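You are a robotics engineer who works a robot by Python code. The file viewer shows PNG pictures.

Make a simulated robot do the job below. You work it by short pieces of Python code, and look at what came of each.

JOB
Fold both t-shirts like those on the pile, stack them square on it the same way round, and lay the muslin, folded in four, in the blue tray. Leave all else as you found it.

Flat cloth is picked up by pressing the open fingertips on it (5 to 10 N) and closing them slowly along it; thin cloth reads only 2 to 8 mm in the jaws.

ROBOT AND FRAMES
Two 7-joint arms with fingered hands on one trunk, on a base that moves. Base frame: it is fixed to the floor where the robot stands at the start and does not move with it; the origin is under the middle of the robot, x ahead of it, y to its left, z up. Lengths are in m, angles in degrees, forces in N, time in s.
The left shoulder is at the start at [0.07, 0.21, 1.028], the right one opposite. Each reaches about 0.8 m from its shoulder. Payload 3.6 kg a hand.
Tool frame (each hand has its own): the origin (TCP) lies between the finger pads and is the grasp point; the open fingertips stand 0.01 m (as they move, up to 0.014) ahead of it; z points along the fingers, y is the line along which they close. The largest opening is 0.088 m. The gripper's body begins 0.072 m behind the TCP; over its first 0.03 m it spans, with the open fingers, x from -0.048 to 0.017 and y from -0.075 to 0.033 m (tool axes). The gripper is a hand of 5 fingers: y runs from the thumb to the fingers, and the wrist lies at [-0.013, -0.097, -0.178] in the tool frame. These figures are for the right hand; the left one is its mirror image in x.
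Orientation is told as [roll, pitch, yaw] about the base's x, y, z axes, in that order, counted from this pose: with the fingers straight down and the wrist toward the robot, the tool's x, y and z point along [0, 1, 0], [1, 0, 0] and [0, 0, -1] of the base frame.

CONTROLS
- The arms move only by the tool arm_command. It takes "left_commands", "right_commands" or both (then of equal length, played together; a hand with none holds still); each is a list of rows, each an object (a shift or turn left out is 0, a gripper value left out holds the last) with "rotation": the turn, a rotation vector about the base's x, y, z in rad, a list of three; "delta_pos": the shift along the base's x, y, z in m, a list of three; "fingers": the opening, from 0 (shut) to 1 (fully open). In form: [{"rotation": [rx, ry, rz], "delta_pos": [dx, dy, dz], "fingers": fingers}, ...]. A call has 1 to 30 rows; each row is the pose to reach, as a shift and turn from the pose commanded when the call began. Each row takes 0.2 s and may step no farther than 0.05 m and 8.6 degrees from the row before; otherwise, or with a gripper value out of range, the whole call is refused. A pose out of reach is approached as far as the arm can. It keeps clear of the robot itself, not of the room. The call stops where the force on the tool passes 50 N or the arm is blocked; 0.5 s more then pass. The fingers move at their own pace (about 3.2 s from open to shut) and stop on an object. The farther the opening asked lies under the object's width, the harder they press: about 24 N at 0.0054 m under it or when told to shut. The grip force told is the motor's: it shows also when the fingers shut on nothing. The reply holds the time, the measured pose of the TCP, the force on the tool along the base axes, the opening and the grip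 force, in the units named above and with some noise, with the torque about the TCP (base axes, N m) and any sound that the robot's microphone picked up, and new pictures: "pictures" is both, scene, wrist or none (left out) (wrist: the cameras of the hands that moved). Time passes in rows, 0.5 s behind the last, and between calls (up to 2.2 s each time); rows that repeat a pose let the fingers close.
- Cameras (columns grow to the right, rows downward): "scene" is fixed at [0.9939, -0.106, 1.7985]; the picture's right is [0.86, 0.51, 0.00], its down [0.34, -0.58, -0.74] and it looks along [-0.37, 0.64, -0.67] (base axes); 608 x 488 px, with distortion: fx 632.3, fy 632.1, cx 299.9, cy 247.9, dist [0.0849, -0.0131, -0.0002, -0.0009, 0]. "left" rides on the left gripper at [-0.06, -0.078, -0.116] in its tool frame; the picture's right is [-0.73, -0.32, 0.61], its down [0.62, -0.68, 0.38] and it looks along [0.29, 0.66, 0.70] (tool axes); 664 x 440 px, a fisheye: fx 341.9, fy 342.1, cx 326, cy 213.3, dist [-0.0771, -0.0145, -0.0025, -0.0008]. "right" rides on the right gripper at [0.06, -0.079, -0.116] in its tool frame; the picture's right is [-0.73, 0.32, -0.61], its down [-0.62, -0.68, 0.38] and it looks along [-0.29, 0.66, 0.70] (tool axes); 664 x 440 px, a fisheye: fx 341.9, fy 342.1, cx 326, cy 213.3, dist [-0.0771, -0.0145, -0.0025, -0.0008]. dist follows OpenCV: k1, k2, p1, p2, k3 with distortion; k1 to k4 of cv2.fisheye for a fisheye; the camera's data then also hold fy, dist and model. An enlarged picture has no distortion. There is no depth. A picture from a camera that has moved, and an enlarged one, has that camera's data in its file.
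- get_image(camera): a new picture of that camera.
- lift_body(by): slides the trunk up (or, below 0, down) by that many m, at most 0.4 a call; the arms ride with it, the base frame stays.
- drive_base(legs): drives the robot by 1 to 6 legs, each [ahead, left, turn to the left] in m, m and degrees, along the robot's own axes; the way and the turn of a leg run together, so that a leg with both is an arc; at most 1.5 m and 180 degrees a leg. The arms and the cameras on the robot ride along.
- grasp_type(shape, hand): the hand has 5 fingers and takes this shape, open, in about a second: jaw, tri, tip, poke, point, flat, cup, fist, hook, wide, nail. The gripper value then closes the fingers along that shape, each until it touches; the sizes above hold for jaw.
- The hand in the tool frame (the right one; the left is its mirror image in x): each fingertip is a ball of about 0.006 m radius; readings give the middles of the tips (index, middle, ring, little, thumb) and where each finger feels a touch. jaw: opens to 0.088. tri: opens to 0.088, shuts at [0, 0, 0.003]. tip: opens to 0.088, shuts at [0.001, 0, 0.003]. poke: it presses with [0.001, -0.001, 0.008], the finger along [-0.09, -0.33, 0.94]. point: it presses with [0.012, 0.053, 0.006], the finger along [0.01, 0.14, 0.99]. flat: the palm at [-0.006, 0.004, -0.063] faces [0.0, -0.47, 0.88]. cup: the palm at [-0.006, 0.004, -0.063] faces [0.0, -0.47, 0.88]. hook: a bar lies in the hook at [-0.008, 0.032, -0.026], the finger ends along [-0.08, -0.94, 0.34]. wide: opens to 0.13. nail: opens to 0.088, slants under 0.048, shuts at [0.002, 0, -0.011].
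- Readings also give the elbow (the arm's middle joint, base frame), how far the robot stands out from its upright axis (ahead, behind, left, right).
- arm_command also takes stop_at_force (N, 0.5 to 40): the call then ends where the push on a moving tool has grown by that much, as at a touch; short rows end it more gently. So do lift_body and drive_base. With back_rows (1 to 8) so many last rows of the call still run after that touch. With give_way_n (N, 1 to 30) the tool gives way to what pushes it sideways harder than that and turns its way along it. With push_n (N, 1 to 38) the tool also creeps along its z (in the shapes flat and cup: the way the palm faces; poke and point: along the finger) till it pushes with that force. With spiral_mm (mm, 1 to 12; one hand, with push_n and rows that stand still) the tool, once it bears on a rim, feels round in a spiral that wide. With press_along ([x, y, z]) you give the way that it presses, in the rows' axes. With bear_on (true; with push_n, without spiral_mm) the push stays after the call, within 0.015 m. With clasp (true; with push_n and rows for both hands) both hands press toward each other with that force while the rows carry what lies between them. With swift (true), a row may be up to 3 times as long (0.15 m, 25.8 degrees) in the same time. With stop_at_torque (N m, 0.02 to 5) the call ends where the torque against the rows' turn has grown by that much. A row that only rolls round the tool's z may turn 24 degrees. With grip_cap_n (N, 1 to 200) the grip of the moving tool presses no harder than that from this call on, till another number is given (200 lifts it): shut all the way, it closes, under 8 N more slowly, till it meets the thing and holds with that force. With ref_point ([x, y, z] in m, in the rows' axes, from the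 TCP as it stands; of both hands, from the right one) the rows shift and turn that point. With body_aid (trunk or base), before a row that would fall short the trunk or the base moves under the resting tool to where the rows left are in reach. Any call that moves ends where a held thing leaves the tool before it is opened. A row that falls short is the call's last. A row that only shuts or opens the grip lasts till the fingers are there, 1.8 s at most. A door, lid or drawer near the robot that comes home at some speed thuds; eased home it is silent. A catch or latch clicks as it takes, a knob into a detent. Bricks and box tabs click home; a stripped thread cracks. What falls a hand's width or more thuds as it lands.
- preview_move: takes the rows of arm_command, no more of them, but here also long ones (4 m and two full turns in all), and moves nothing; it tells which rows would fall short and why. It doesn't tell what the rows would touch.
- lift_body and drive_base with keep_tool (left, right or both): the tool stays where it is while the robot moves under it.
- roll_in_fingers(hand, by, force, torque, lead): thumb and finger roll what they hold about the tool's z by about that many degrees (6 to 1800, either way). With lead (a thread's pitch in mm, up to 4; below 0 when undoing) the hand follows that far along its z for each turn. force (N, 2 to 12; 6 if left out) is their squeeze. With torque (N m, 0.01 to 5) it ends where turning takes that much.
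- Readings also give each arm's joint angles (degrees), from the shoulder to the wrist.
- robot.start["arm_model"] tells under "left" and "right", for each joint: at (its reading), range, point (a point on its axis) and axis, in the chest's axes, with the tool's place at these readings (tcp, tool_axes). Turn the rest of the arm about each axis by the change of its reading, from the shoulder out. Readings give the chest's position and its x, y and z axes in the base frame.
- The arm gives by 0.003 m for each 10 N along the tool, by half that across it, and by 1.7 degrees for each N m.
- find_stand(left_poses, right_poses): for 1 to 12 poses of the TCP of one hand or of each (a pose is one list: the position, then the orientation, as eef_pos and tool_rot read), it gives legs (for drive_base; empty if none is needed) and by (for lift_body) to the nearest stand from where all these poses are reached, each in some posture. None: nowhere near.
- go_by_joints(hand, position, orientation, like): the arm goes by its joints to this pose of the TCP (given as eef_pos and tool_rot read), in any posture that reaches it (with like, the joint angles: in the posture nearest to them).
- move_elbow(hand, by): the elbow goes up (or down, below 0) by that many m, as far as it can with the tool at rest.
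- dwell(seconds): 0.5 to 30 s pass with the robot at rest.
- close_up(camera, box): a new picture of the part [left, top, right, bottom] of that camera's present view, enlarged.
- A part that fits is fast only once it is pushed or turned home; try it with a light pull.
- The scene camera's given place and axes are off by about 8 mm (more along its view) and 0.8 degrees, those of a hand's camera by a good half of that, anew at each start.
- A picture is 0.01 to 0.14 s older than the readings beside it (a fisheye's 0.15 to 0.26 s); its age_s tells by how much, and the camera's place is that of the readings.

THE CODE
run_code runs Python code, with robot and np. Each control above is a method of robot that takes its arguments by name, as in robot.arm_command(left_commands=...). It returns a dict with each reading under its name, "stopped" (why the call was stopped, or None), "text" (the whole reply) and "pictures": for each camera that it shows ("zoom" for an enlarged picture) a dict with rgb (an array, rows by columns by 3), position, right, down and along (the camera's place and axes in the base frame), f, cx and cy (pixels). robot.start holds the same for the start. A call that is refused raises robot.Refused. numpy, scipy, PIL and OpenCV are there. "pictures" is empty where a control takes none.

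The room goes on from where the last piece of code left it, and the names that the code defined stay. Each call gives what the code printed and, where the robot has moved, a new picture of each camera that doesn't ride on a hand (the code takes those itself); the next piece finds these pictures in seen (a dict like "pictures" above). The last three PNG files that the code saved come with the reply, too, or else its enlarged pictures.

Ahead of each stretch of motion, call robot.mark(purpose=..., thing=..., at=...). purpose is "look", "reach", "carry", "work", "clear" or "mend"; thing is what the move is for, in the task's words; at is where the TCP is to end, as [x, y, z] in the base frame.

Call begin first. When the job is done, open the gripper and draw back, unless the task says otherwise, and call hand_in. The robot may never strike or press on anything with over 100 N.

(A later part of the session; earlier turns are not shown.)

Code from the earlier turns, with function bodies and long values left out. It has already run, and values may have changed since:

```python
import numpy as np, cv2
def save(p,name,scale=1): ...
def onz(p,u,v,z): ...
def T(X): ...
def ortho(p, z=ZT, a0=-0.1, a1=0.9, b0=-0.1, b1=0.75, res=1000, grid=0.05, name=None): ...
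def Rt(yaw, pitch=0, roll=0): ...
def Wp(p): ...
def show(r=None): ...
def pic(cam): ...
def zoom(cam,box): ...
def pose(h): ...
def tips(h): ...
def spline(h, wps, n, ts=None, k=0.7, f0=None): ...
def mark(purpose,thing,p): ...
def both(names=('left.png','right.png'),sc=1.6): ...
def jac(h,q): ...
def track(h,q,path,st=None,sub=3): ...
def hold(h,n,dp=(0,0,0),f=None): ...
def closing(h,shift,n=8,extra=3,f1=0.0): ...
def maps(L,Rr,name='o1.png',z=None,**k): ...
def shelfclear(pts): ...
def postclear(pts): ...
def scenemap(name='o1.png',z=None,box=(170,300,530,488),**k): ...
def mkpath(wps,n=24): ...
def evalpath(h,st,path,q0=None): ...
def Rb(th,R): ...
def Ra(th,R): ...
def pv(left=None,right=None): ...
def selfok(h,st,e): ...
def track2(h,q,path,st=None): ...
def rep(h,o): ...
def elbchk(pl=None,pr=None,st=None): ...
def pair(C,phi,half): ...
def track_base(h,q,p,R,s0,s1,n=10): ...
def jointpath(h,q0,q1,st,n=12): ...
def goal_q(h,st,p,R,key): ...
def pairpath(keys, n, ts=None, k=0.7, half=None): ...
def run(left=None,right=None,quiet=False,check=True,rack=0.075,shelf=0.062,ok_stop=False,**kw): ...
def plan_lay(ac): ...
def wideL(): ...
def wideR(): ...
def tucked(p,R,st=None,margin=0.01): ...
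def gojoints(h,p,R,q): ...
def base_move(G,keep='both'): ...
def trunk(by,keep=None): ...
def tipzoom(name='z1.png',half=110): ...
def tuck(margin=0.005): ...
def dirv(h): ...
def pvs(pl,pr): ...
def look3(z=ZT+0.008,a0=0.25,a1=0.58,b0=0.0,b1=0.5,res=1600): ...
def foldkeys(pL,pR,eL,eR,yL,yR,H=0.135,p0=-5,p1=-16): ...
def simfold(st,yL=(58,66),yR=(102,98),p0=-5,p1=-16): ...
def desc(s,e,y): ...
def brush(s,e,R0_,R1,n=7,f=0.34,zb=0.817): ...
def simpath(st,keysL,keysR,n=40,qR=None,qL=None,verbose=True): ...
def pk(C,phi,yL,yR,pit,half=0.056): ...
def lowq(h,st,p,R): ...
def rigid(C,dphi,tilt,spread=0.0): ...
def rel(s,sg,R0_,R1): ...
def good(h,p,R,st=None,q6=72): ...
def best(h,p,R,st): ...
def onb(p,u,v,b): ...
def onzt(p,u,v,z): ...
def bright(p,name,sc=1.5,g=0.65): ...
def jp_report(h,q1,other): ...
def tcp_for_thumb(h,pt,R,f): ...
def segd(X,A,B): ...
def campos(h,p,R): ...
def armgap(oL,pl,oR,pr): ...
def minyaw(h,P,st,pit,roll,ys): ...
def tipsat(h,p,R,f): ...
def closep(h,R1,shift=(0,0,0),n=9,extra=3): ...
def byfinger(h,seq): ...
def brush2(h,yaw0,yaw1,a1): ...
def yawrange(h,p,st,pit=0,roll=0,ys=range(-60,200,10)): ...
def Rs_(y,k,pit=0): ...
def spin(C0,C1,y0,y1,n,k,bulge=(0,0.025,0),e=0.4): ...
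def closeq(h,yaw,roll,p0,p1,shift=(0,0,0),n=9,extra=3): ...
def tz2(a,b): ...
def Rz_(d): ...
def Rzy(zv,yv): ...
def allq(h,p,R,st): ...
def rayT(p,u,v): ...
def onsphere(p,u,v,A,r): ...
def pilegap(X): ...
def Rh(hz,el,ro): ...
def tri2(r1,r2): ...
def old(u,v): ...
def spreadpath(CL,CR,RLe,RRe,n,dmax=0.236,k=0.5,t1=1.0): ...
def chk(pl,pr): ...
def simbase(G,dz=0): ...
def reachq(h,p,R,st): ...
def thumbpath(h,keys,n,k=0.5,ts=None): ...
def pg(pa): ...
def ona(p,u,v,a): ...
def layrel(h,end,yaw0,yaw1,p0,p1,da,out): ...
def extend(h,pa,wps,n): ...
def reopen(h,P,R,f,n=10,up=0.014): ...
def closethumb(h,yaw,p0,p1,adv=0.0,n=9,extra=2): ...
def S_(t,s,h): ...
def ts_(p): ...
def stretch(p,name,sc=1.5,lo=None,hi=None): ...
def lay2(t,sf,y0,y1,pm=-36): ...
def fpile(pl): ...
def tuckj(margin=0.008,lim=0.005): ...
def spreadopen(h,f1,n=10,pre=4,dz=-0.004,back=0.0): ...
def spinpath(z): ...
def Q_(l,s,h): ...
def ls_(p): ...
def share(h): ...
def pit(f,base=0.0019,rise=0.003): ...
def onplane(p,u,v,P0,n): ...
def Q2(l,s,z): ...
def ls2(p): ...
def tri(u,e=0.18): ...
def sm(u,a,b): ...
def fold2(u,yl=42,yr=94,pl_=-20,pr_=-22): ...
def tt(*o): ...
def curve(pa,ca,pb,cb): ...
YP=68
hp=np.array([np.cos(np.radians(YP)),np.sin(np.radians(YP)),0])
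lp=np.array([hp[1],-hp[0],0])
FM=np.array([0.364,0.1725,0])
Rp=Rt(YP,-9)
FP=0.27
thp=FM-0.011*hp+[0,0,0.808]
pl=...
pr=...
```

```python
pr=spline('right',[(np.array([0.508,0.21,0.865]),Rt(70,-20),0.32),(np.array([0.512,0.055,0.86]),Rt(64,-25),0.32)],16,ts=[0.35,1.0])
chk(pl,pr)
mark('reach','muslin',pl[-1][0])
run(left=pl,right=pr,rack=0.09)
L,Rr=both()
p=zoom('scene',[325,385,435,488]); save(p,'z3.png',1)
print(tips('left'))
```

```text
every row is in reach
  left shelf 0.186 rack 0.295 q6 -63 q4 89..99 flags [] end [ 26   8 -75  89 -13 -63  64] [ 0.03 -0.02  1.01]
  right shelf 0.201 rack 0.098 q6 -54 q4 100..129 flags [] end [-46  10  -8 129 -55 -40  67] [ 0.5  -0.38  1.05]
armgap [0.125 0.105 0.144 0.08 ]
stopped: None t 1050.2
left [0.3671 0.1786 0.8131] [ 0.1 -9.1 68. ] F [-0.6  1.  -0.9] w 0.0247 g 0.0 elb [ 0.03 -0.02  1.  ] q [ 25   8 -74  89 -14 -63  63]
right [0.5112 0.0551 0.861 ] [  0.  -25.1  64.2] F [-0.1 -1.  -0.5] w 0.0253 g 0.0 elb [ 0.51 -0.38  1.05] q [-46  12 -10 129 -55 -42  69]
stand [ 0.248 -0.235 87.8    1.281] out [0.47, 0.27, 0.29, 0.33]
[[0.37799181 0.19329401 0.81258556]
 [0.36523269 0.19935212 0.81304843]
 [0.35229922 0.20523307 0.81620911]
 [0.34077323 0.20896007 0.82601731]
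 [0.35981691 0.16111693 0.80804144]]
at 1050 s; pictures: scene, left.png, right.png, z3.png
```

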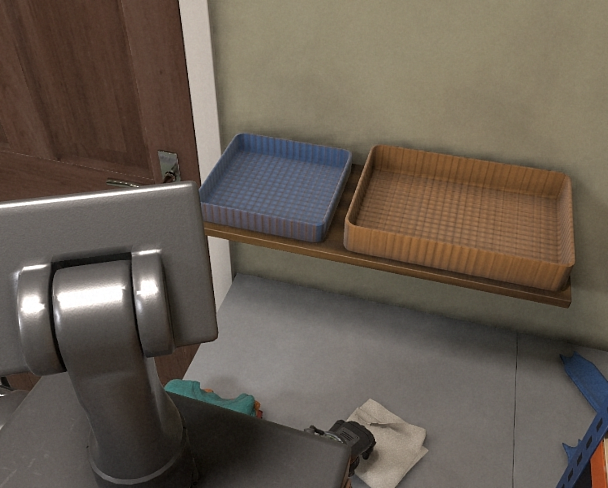

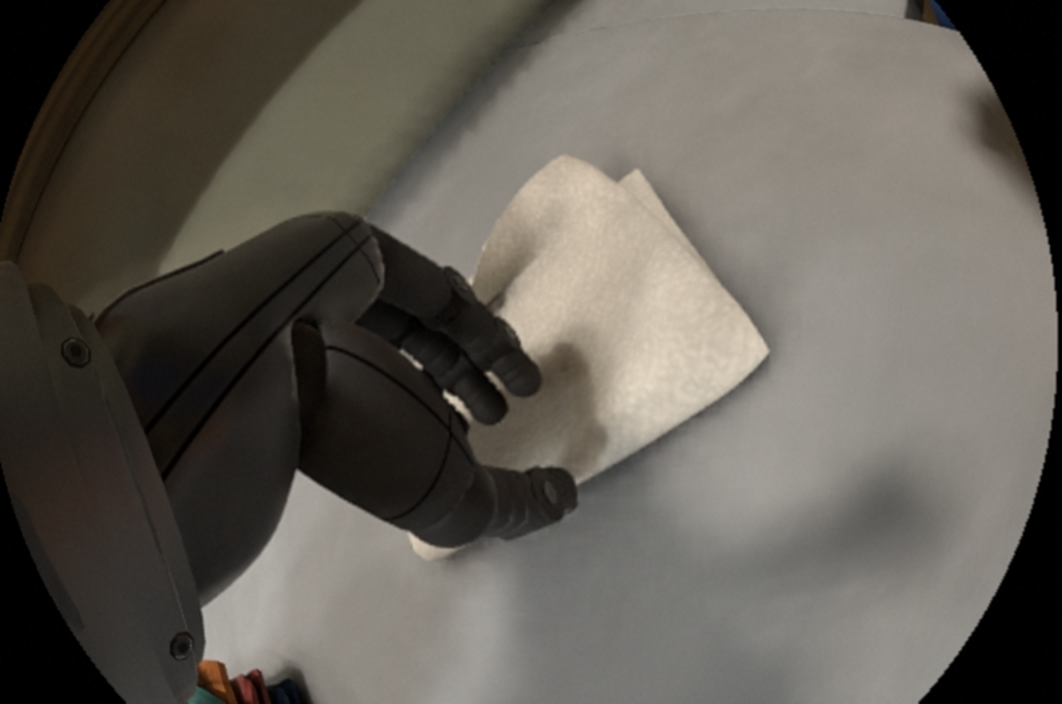

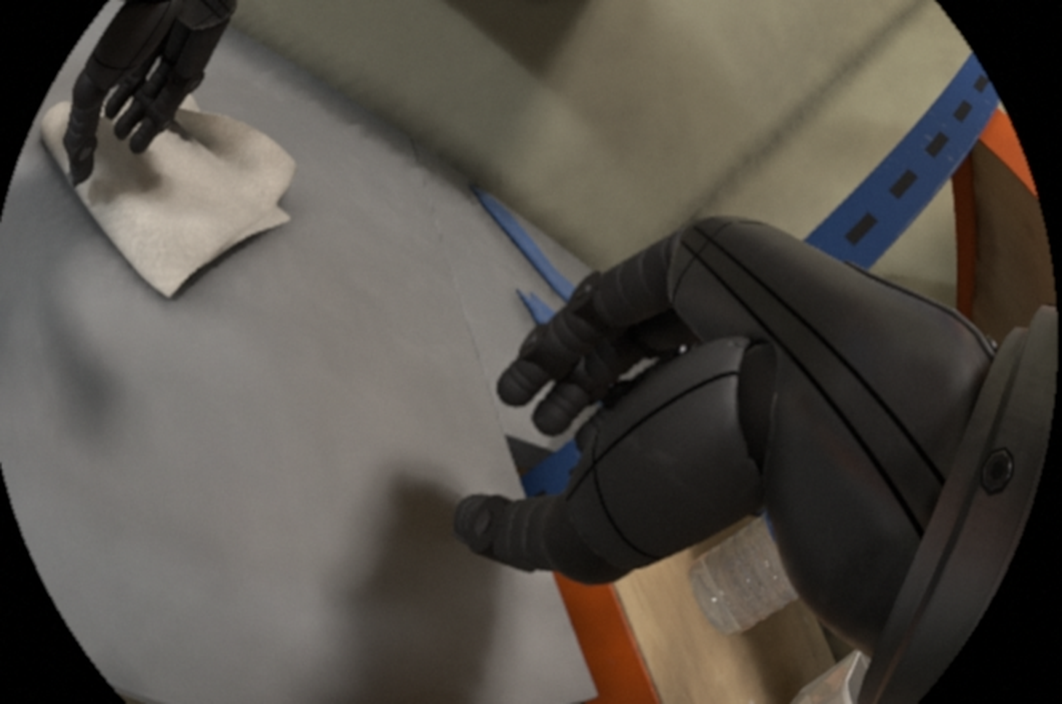

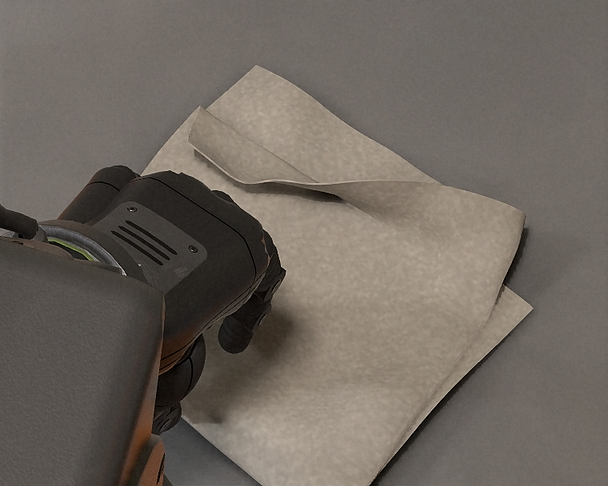

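```python
k=1/1.6
for nm,o in[('near right',((L,768*k,352*k),(Rr,170*k,297*k))),('bottom far right',((L,638*k,170*k),(Rr,290*k,218*k),(p,533,307))),('top far right',((L,565*k,155*k),(Rr,296*k,165*k),(p,525,215)))]:
    c=tt(*o); print(nm,c)
for u,v in[(720,398),(650,443),(590,478),(440,558)]:
    X=np.array(T(onz(L,u*k,v*k,0.788))); print((u,v),np.round(X,4),'along',round((X-FM)@hp,4),'lat',round((X-FM)@lp,4))
ortho(p,z=0.790,a0=0.27,a1=0.53,b0=0.12,b1=0.37,res=2800,grid=0.02,name='o.png')
ortho(L,z=0.788,a0=0.27,a1=0.53,b0=0.12,b1=0.37,res=2800,grid=0.02,name='o2.png')
```

```text
near right (array([0.4242, 0.1452, 0.7873]), [0.0002, 0.0002])
bottom far right (array([0.4804, 0.255 , 0.7839]), [0.0002, 0.0017, 0.0017])
top far right (array([0.47  , 0.2805, 0.8038]), [0.0013, 0.002, 0.0033])
(720, 398) [0.406  0.1504 0.788 ] along -0.0048 lat 0.0472
(650, 443) [0.3843 0.1618 0.788 ] along -0.0023 lat 0.0228
(590, 478) [0.3648 0.1724 0.788 ] along 0.0002 lat 0.0008
(440, 558) [0.3038 0.2044 0.788 ] along 0.007 lat -0.0678
at 1050 s; pictures: o.png, o2.png
```

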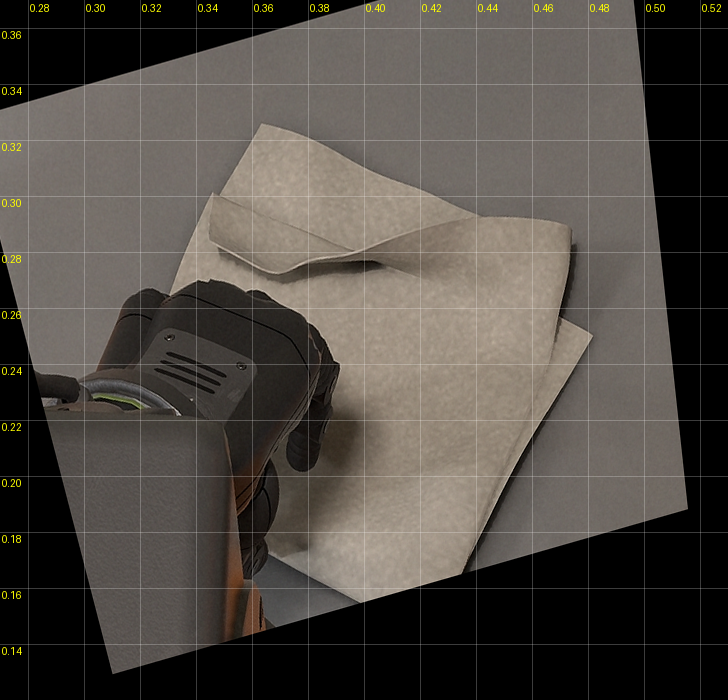

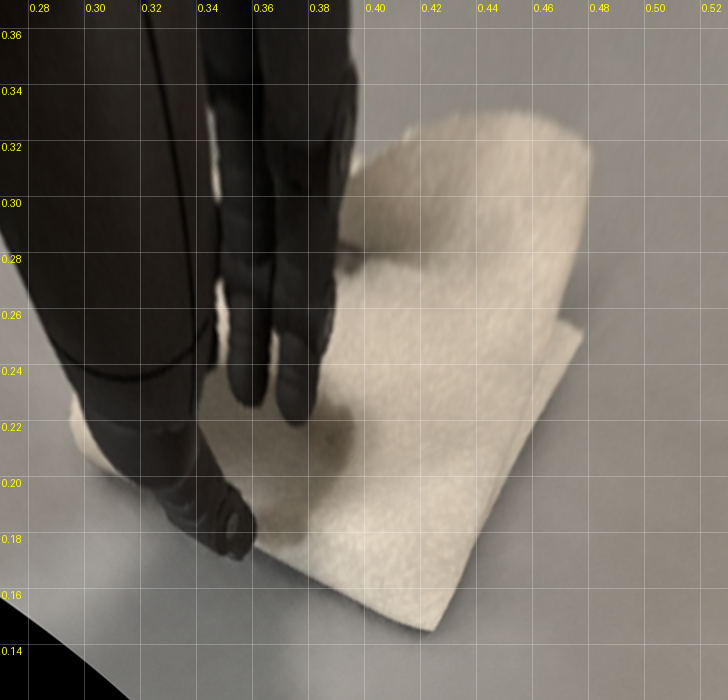

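```python
Rp=Rt(67,-8); FP=0.24
pl=thumbpath('left',[(FM-0.0095*hp+[0,0,0.7895],Rp,FP)],6)
mark('reach','muslin',pl[-1][0])
run(left=pl)
print(tips('left'),share('left'))
L,Rr=both(names=('left.png',None))
z=zoom('right',[10,40,200,200]); save(z,'z1.png',1)
```

```text
stopped: None t 1052.1
left [0.367  0.1794 0.7934] [ 0. -8. 67.] F [-0.4  0.5 -0.5] w 0.0228 g 0.1 elb [ 0.03 -0.02  1.01] q [ 26   8 -76  85 -13 -60  64]
right [0.5113 0.0551 0.861 ] [  0.  -25.1  64.2] F [-0.  -0.8 -0.5] w 0.0253 g 0.0 elb [ 0.51 -0.38  1.05] q [-46  12 -10 129 -55 -42  69]
stand [ 0.248 -0.235 87.8    1.28 ] out [0.47, 0.27, 0.29, 0.33]
[[0.37764925 0.19194747 0.79298249]
 [0.36466042 0.19845761 0.79220258]
 [0.35245209 0.205015   0.79540998]
 [0.34077211 0.21025779 0.80504021]
 [0.3602657  0.16430277 0.78885547]] (0.0501, -0.5)
at 1052 s; pictures: scene, left.png, z1.png
```

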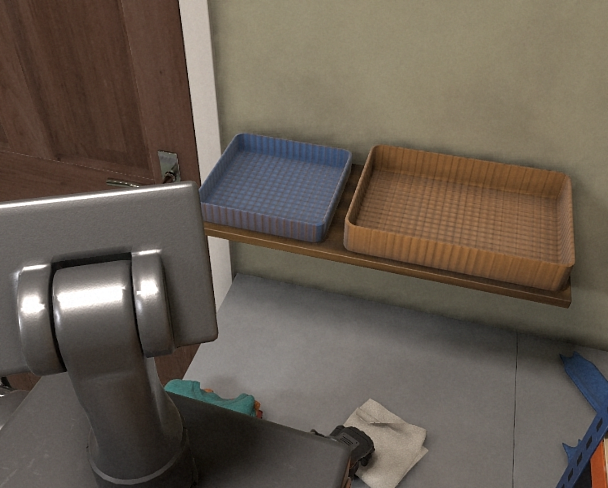

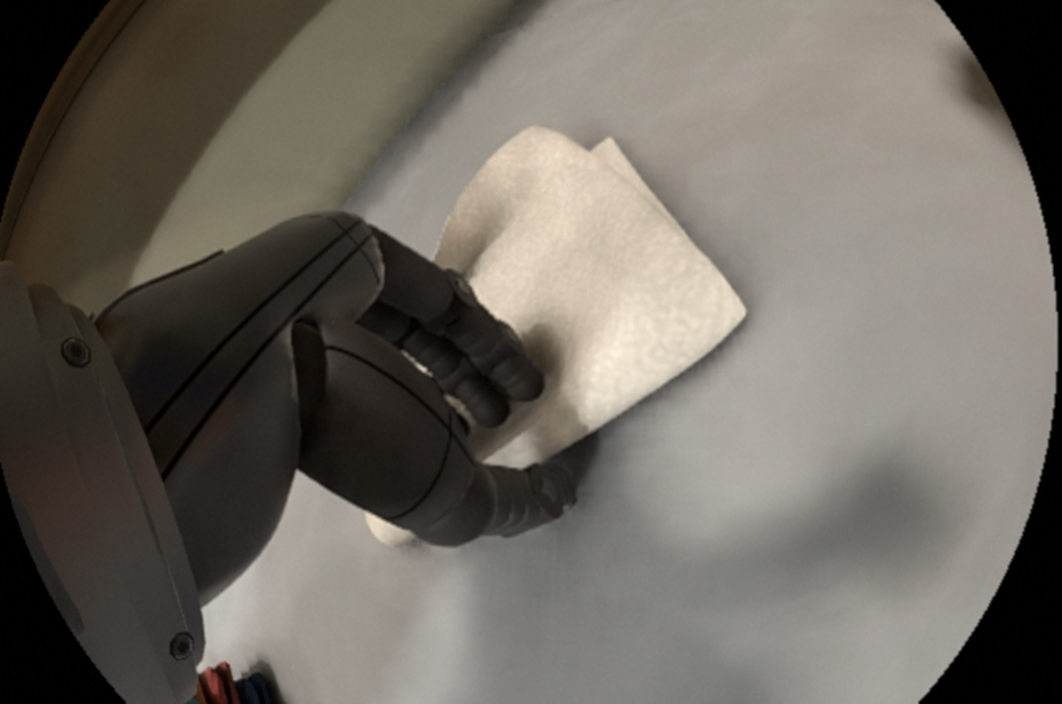

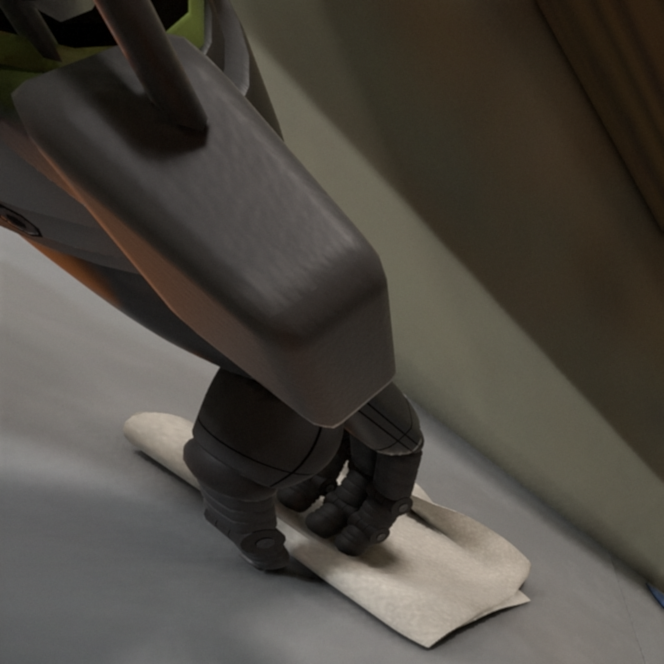

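```python
pl=closethumb('left',67,-7,-8,adv=0.002,n=9,extra=3)
mark('reach','muslin',pl[-1][0])
run(left=pl,push_n=5,ok_stop=True)
print(tips('left'),share('left'))
L,Rr=both(names=('left.png',None))
z=zoom('right',[10,40,200,200]); save(z,'z1.png',1)
p=zoom('scene',[325,385,435,488]); save(p,'z3.png',1)
```

```text
stopped: None t 1054.9
left [0.3645 0.1722 0.7904] [ 0.1 -8.2 67. ] F [0.5 2.7 4.7] w 0.0075 g 12.6 elb [ 0.03 -0.02  1.  ] q [ 25   8 -76  86 -14 -60  64]
right [0.5117 0.055  0.8608] [  0.  -25.2  64.2] F [-0.2 -1.5  0. ] w 0.0253 g 0.0 elb [ 0.51 -0.38  1.05] q [-46  12 -10 129 -55 -41  69]
stand [ 0.248 -0.235 87.8    1.281] out [0.46, 0.27, 0.29, 0.33]
[[0.37383758 0.17808867 0.78846271]
 [0.35835993 0.18436057 0.78966503]
 [0.34363836 0.18677741 0.7917081 ]
 [0.3341239  0.19017148 0.80073336]
 [0.36423717 0.16902597 0.78895209]] (0.0067, 4.7)
at 1055 s; pictures: scene, left.png, z1.png, z3.png
```

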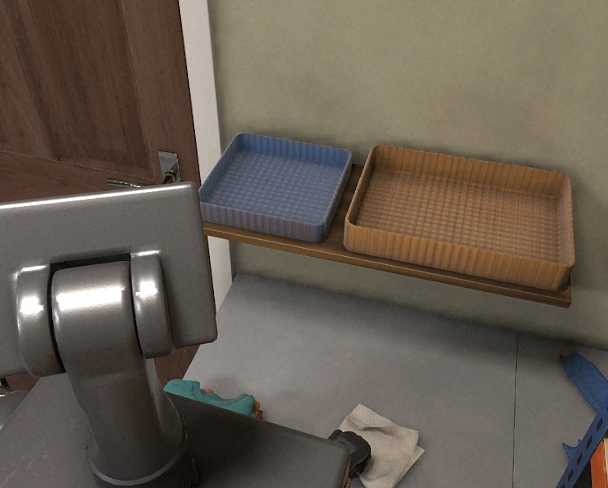

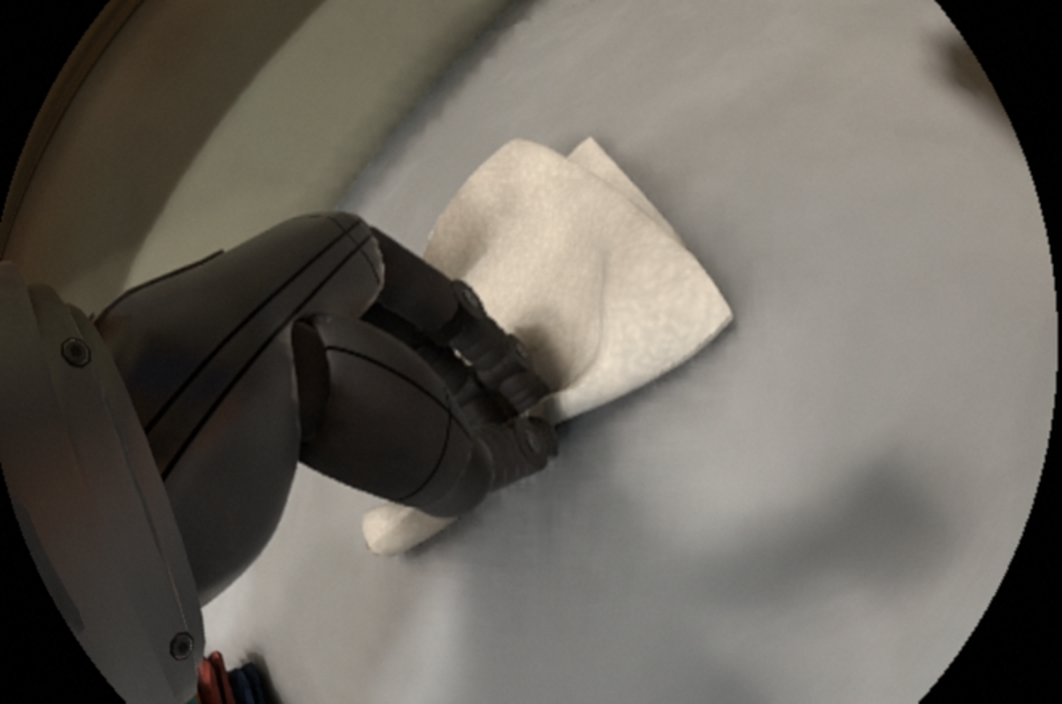

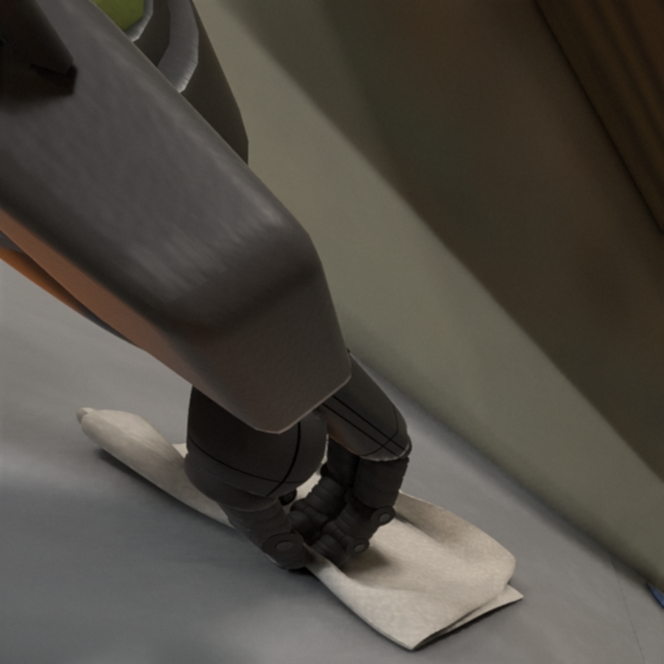

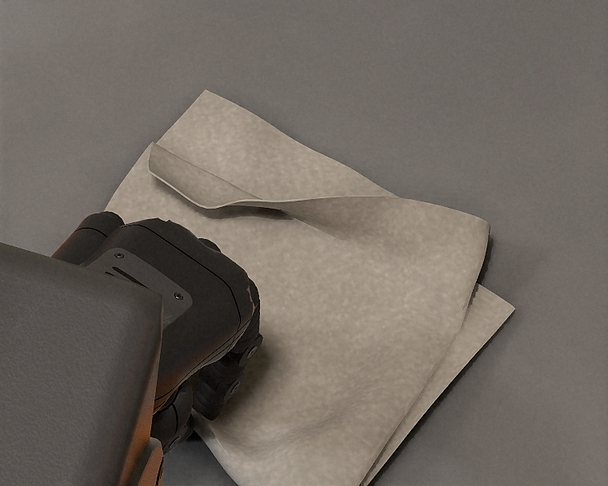

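```python
pl=spline('left',[(np.array([0.366,0.186,0.83]),Rt(68,-13),None),(np.array([0.355,0.21,0.90]),Rt(70,-22),None),(np.array([0.33,0.215,0.965]),Rt(72,-32),None)],14)
pr=[(pose('right')[0],pose('right')[1],None)]*len(pl)
chk(pl,pr); print(pg(pl),fpile(pl))
mark('carry','muslin',np.array([0.145,0.41,1.145]))
run(left=pl,ok_stop=True)
L,Rr=both()
p=zoom('scene',[290,330,435,488]); save(p,'z3.png',1)
```

```text
every row is in reach
  left shelf 0.238 rack 0.297 q6 -71 q4 87..114 flags [] end [ 27  18 -72 114 -29 -71  66] [-0.02 -0.01  1.02]
  right shelf 0.412 rack 0.114 q6 -41 q4 129..129 flags [] end [-46  12  -9 129 -55 -41  69] [ 0.51 -0.37  1.05]
armgap [0.124 0.138 0.188 0.098]
0.09652796618216777 0.102
stopped: None t 1058.1
left [0.329  0.2151 0.9623] [ -0.2 -31.9  72.3] F [-0.9  1.9 -2.6] w 0.0039 g 12.1 elb [-0.02 -0.02  1.02] q [ 26  18 -71 114 -30 -70  66]
right [0.5115 0.0554 0.8608] [  0.  -25.1  64.2] F [-0.1 -1.6  0.2] w 0.0253 g 0.0 elb [ 0.51 -0.38  1.05] q [-46  12 -10 129 -55 -41  69]
stand [ 0.248 -0.235 87.8    1.281] out [0.48, 0.27, 0.34, 0.33]
at 1059 s; pictures: scene, left.png, right.png, z3.png
```

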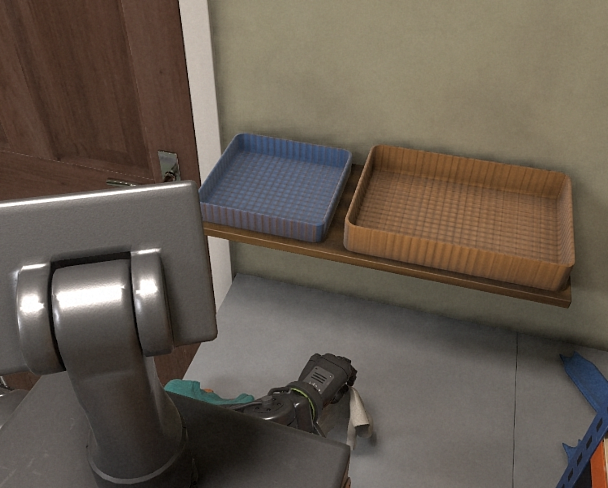

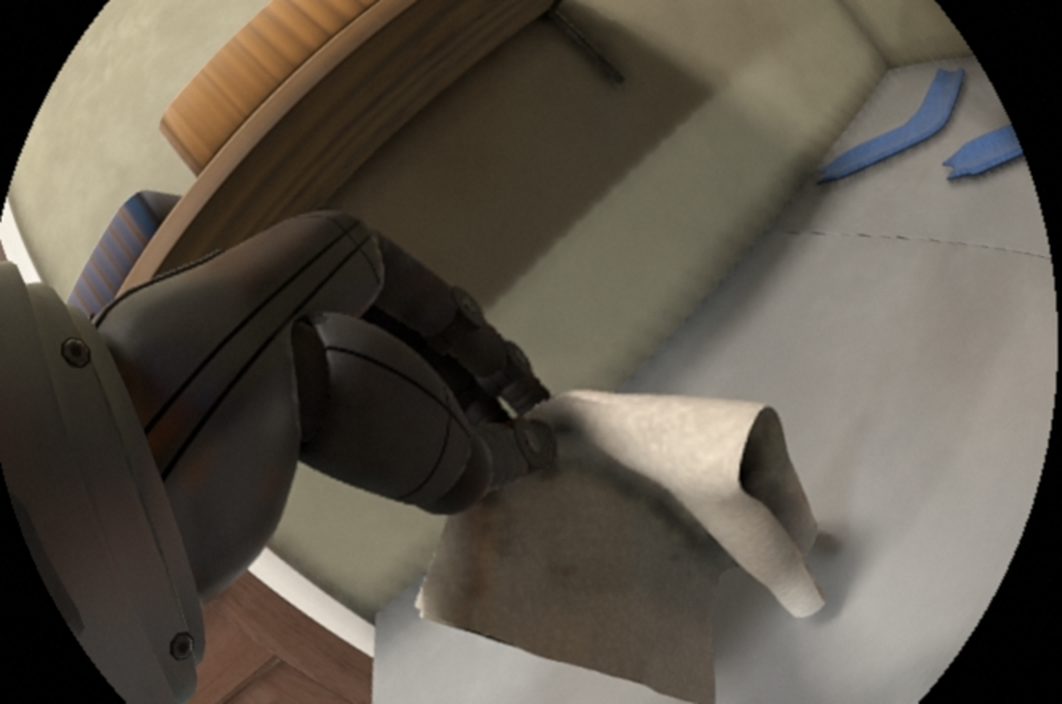

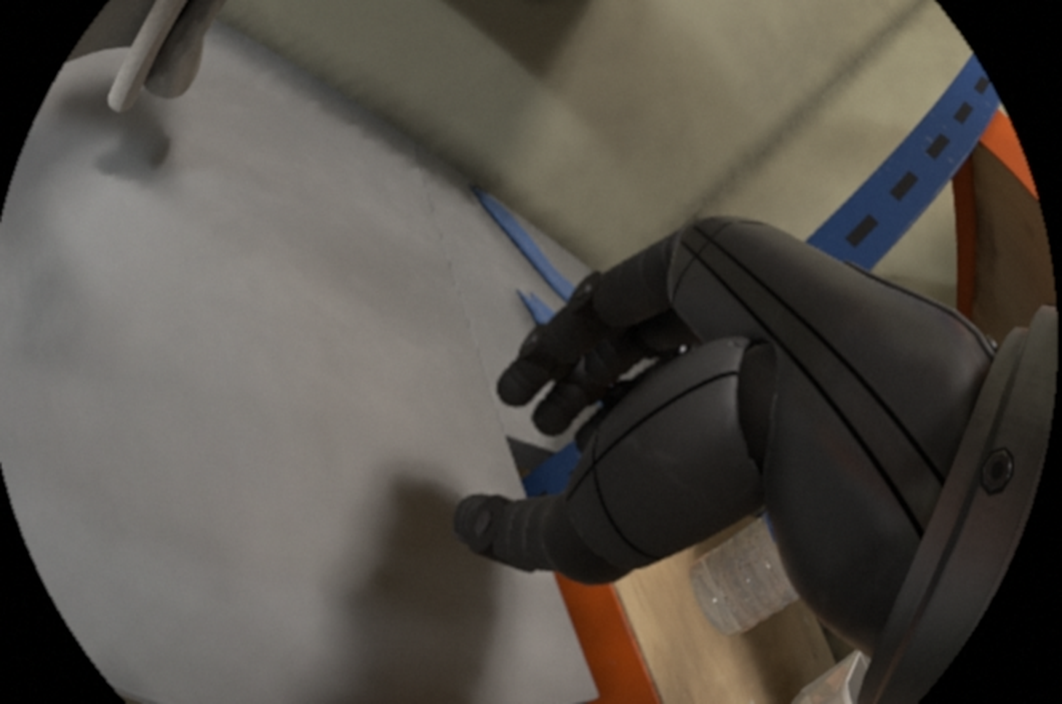

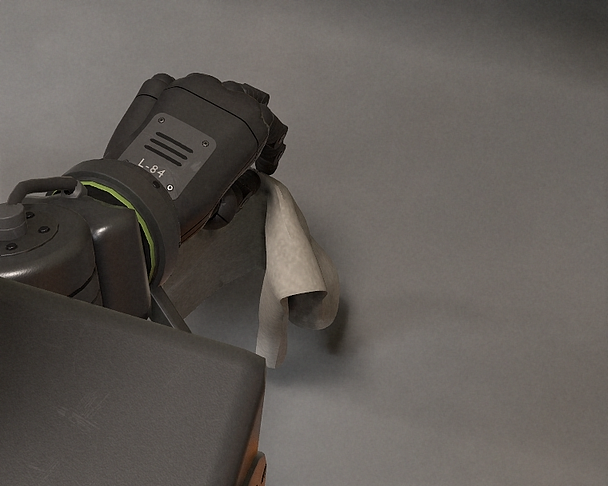

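```python
k=1/1.6
print(pose('left')[0],tips('left'))
for nm,o in[('mouth top',((L,768*k,405*k),(p,326,292))),('mouth near',((L,742*k,482*k),(p,282,298))),('low near corner',((L,808*k,615*k),(p,275,366),(Rr,118*k,110*k))),('low far corner',((L,818*k,535*k),(p,338,300),(Rr,180*k,95*k)))]:
    print(nm,tt(*o))
z=zoom('left',[230,210,560,440]); bright(z,'z1.png',1.3)
z2=zoom('left',[300,230,380,310]); bright(z2,'z2.png',1.0,0.5)
p2=zoom('scene',[180,110,370,260]); save(p2,'z3.png',1.3)
```

```text
[0.329  0.2151 0.9623] [[0.33709036 0.22362669 0.96384325]
 [0.32233163 0.22475823 0.96307549]
 [0.30805822 0.22480218 0.96411372]
 [0.29375516 0.22450353 0.97307103]
 [0.32887087 0.21238727 0.9600809 ]]
mouth top (array([0.378 , 0.1785, 0.9349]), [0.001, 0.001])
mouth near (array([0.3582, 0.17  , 0.9321]), [0.0001, 0.0001])
low near corner (array([0.3538, 0.1992, 0.8191]), [0.0048, 0.0027, 0.0023])
low far corner (array([0.3802, 0.2378, 0.8222]), [0.01, 0.0085, 0.002])
at 1060 s; pictures: z1.png, z2.png, z3.png
```

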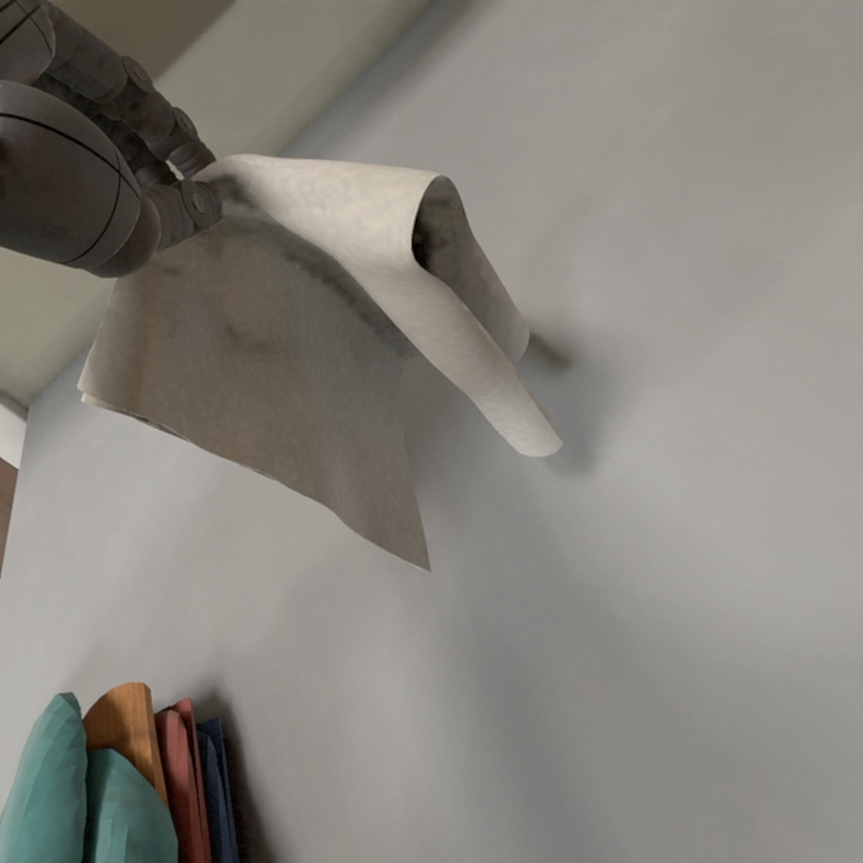

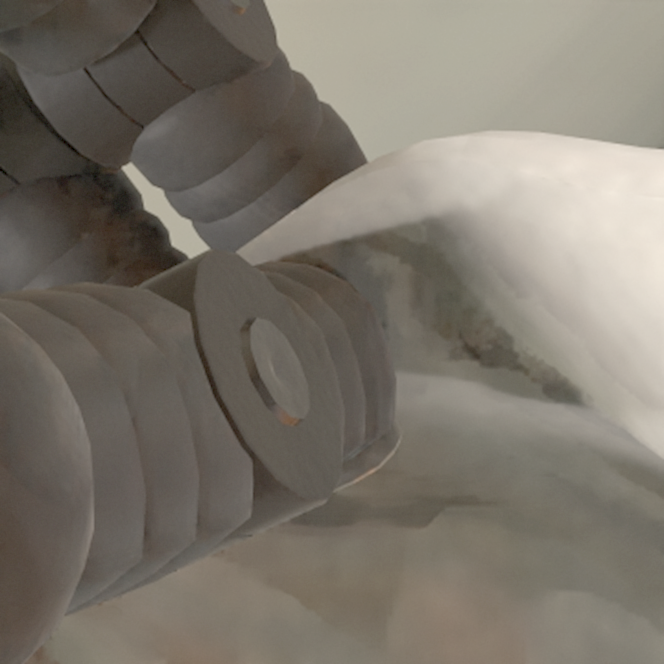

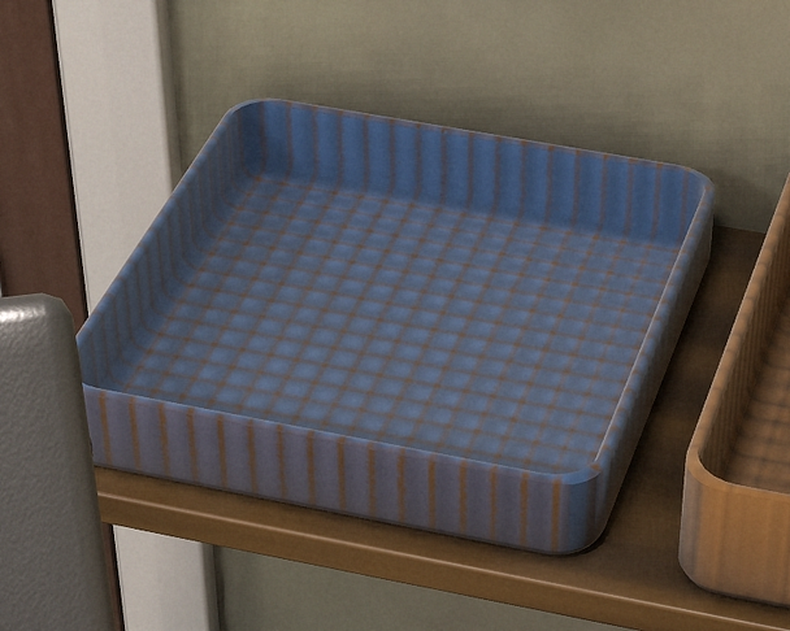

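```python
ortho(p2,z=1.17,a0=0.0,a1=0.30,b0=0.32,b1=0.60,res=2500,grid=0.02,name='o.png')
mark('carry','muslin',np.array([0.145,0.41,1.145]))
r=trunk(0.116); show(r)
L=pic('left'); save(L,'left.png',1.6)
```

```text
stopped: None t 1062.0
left [0.3295 0.2148 1.0772] [ -0.2 -31.9  72.3] F [-1.1  1.7 -2.8] w 0.0039 g 12.2 elb [-0.02 -0.01  1.13] q [ 27  18 -72 114 -30 -70  66]
right [0.5113 0.0558 0.9759] [  0.  -25.1  64.2] F [ 0.6 -1.7 -0.3] w 0.0253 g 0.1 elb [ 0.51 -0.38  1.17] q [-46  12 -10 129 -55 -41  69]
stand [ 0.248 -0.235 87.8    1.396] out [0.48, 0.27, 0.34, 0.33]
at 1062 s; pictures: scene, o.png, left.png
```

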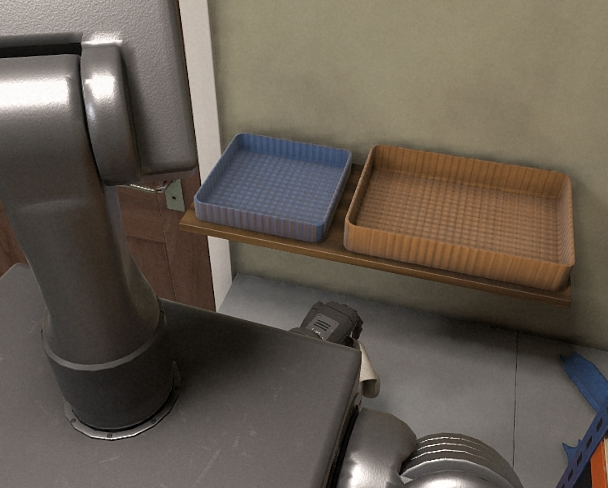

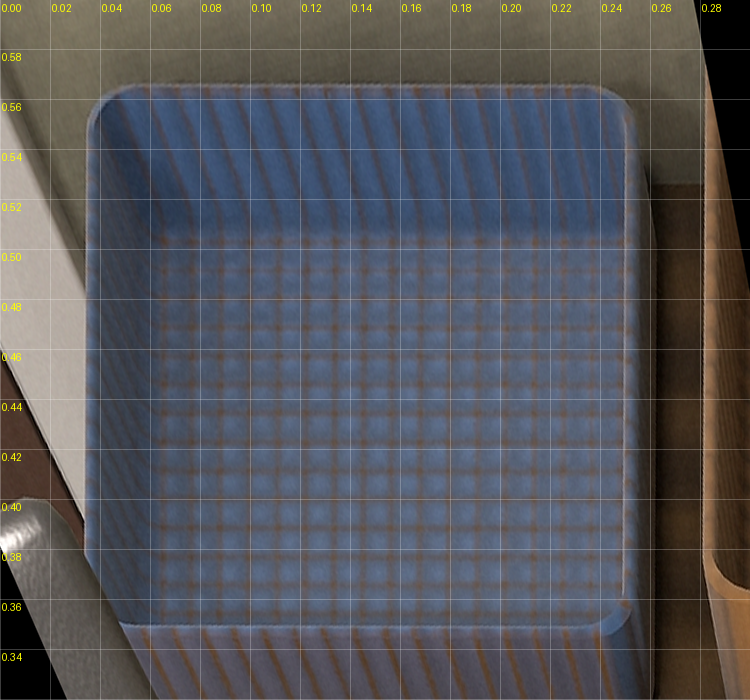

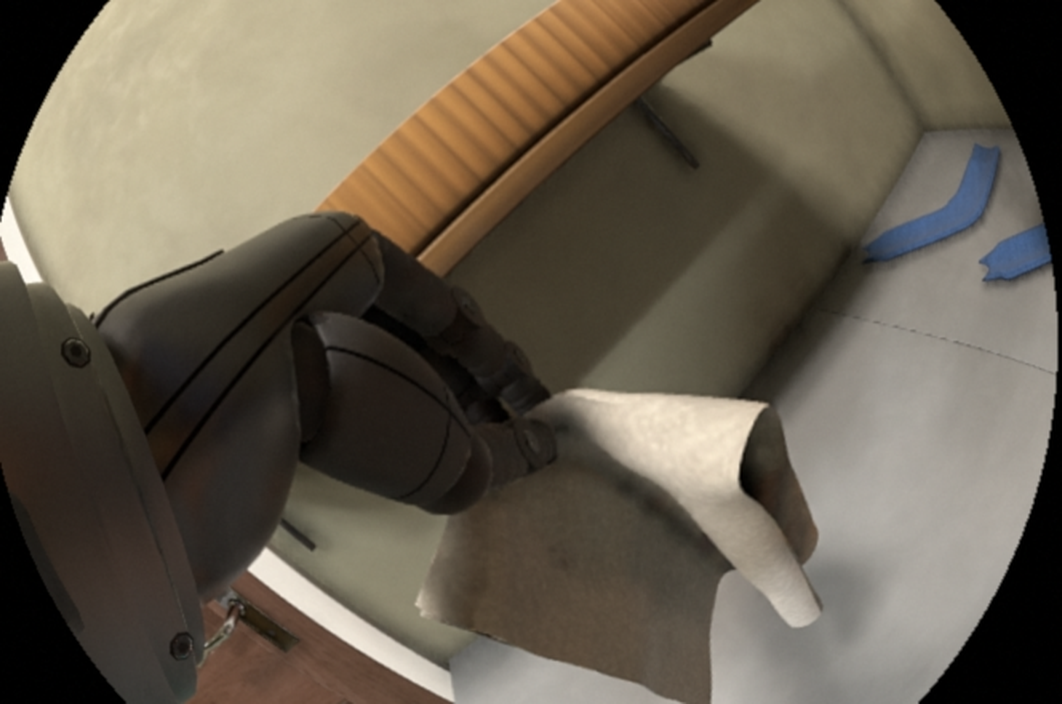

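```python
for v in [((0.28,0.26,1.20),70,-48,(0.22,0.285,1.315),74,-58,(0.165,0.37,1.335),84,-52),((0.30,0.26,1.20),68,-46,(0.25,0.285,1.315),70,-55,(0.18,0.37,1.335),80,-50)]:
    pl=spline('left',[(np.array(v[0]),Rt(v[1],v[2]),None),(np.array(v[3]),Rt(v[4],v[5]),None),(np.array(v[6]),Rt(v[7],v[8]),None),(np.array([0.146,0.47,1.322]),Rt(90,-36),None)],26)
    chk(pl,None)
    print([(round(x[0][1],3),round(x[0][2],3)) for x in pl[8:22]])
```

```text
every row is in reach
  left shelf 0.211 rack 0.341 q6 -70 q4 93..135 flags [] end [ 64  26 -49  93   9 -68  51] [-0.06  0.11  1.29]
[(np.float64(0.261), np.float64(1.202)), (np.float64(0.266), np.float64(1.227)), (np.float64(0.27), np.float64(1.256)), (np.float64(0.274), np.float64(1.283)), (np.float64(0.279), np.float64(1.305)), (np.float64(0.287), np.float64(1.317)), (np.float64(0.302), np.float64(1.324)), (np.float64(0.324), np.float64(1.33)), (np.float64(0.347), np.float64(1.334)), (np.float64(0.368), np.float64(1.335)), (np.float64(0.386), np.float64(1.335)), (np.float64(0.403), np.float64(1.334)), (np.float64(0.419), np.float64(1.333)), (np.float64(0.433), np.float64(1.331))]
every row is in reach
  left shelf 0.209 rack 0.340 q6 -70 q4 93..132 flags [] end [ 64  26 -49  93   9 -68  51] [-0.06  0.11  1.29]
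[(np.float64(0.262), np.float64(1.209)), (np.float64(0.267), np.float64(1.236)), (np.float64(0.271), np.float64(1.266)), (np.float64(0.276), np.float64(1.293)), (np.float64(0.282), np.float64(1.312)), (np.float64(0.293), np.float64(1.32)), (np.float64(0.31), np.float64(1.326)), (np.float64(0.331), np.float64(1.331)), (np.float64(0.353), np.float64(1.334)), (np.float64(0.372), np.float64(1.335)), (np.float64(0.389), np.float64(1.335)), (np.float64(0.406), np.float64(1.334)), (np.float64(0.42), np.float64(1.332)), (np.float64(0.434), np.float64(1.33))]
at 1063 s; pictures: scene
```

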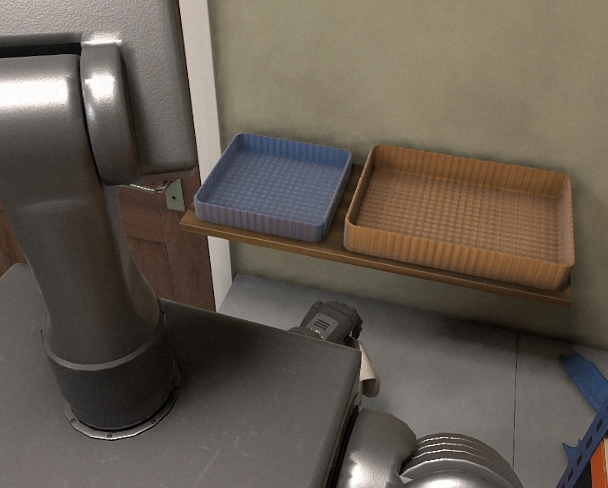

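```python
pl=spline('left',[(np.array([0.30,0.255,1.20]),Rt(68,-44),None),(np.array([0.25,0.282,1.317]),Rt(70,-53),None),(np.array([0.18,0.37,1.338]),Rt(80,-47),None),(np.array([0.146,0.48,1.322]),Rt(90,-33),None)],26)
chk(pl,None)
run(left=pl,ok_stop=True)
L=pic('left'); save(L,'left.png',1.6)
p=zoom('scene',[150,20,400,270]); save(p,'z3.png',1.3)
```

```text
every row is in reach
  left shelf 0.213 rack 0.341 q6 -71 q4 88..133 flags [] end [ 65  25 -48  88  12 -68  48] [-0.06  0.11  1.3 ]
stopped: None t 1068.6
left [0.1454 0.4808 1.3225] [  0.2 -33.   89.8] F [-1.7  2.  -1.6] w 0.0037 g 12.1 elb [-0.05  0.11  1.29] q [ 65  24 -48  88  12 -69  47]
right [0.5111 0.0562 0.9764] [  0.  -25.1  64.2] F [ 0.5 -1.9 -0.4] w 0.0253 g 0.1 elb [ 0.51 -0.38  1.17] q [-46  12 -10 129 -55 -41  69]
stand [ 0.248 -0.235 87.8    1.397] out [0.74, 0.27, 0.4, 0.33]
at 1069 s; pictures: scene, left.png, z3.png
```

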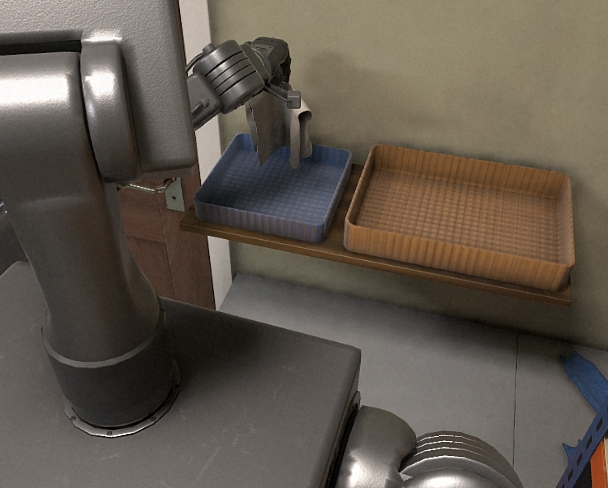

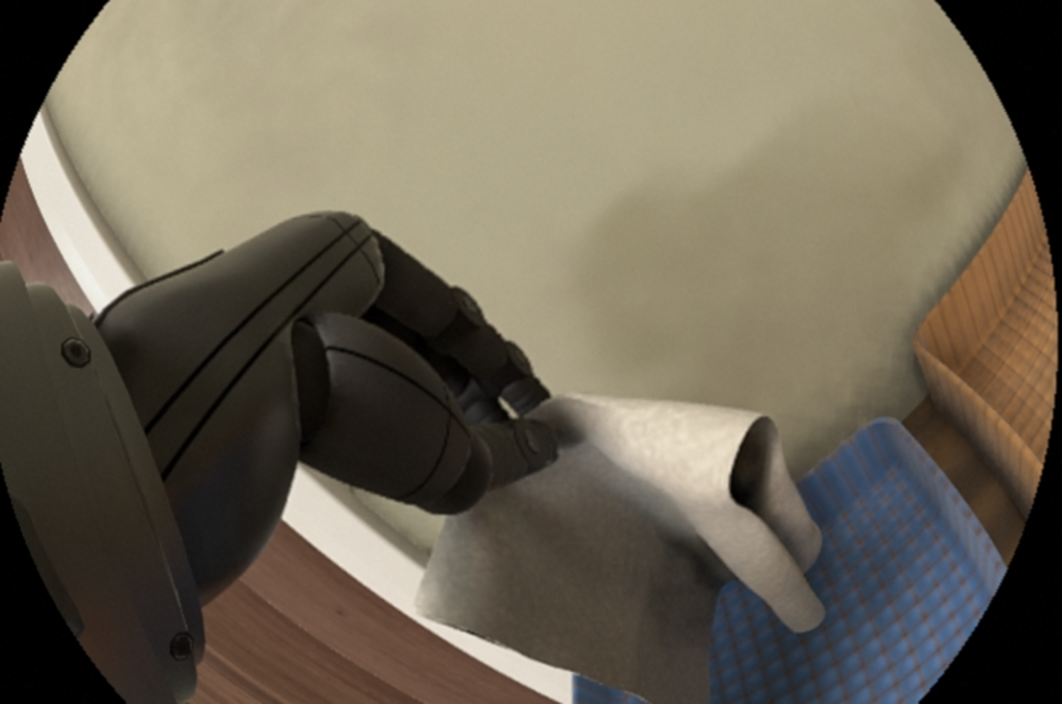

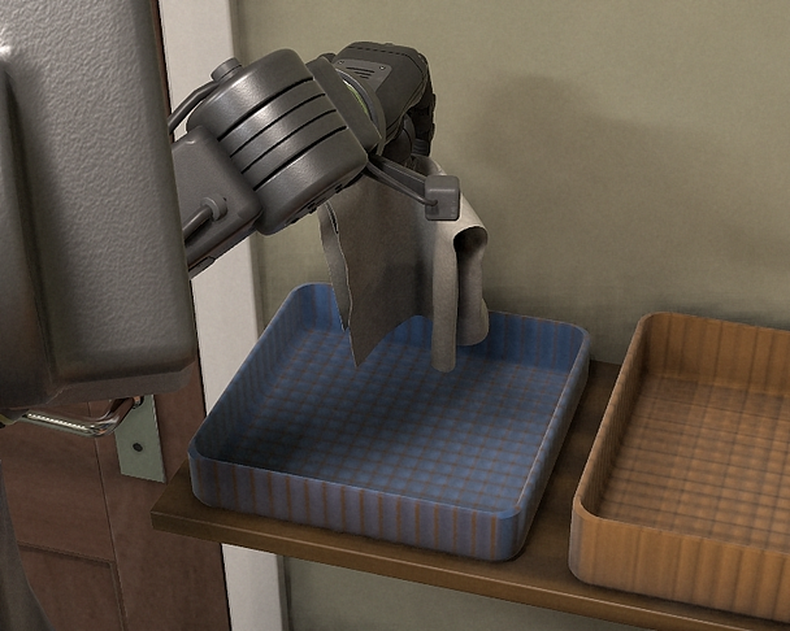

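```python
z=zoom('left',[330,230,640,440]); bright(z,'z1.png',1.3)
k=1/1.6;k3=1/1.3
print('right near',tt((L,808*k,630*k),(p,444*k3,371*k3)))
print('right far',tt((L,820*k,545*k),(p,487*k3,335*k3)))
print('fold left end',tt((L,418*k,612*k),(p,320*k3,210*k3)))
print('far right rim corner',tt((L,895*k,420*k),(p,586*k3,330*k3)))
for u,v in[(358,367),(415,315),(345,330)]: print((u,v),onzt(p,u*k3,v*k3,1.18))
ortho(L,z=1.17,a0=0.0,a1=0.32,b0=0.32,b1=0.62,res=2500,grid=0.02,name='o.png')
```

```text
right near (array([0.1711, 0.462 , 1.1863]), [0.0023, 0.0023])
right far (array([0.1915, 0.4912, 1.1985]), [0.0034, 0.0034])
fold left end (array([0.1027, 0.4365, 1.3128]), [0.0047, 0.0047])
far right rim corner (array([0.2518, 0.5351, 1.1848]), [0.0028, 0.0028])
(358, 367) [0.115 0.459 1.18 ]
(415, 315) [0.133 0.53  1.18 ]
(345, 330) [0.093 0.498 1.18 ]
at 1069 s; pictures: z1.png, o.png
```

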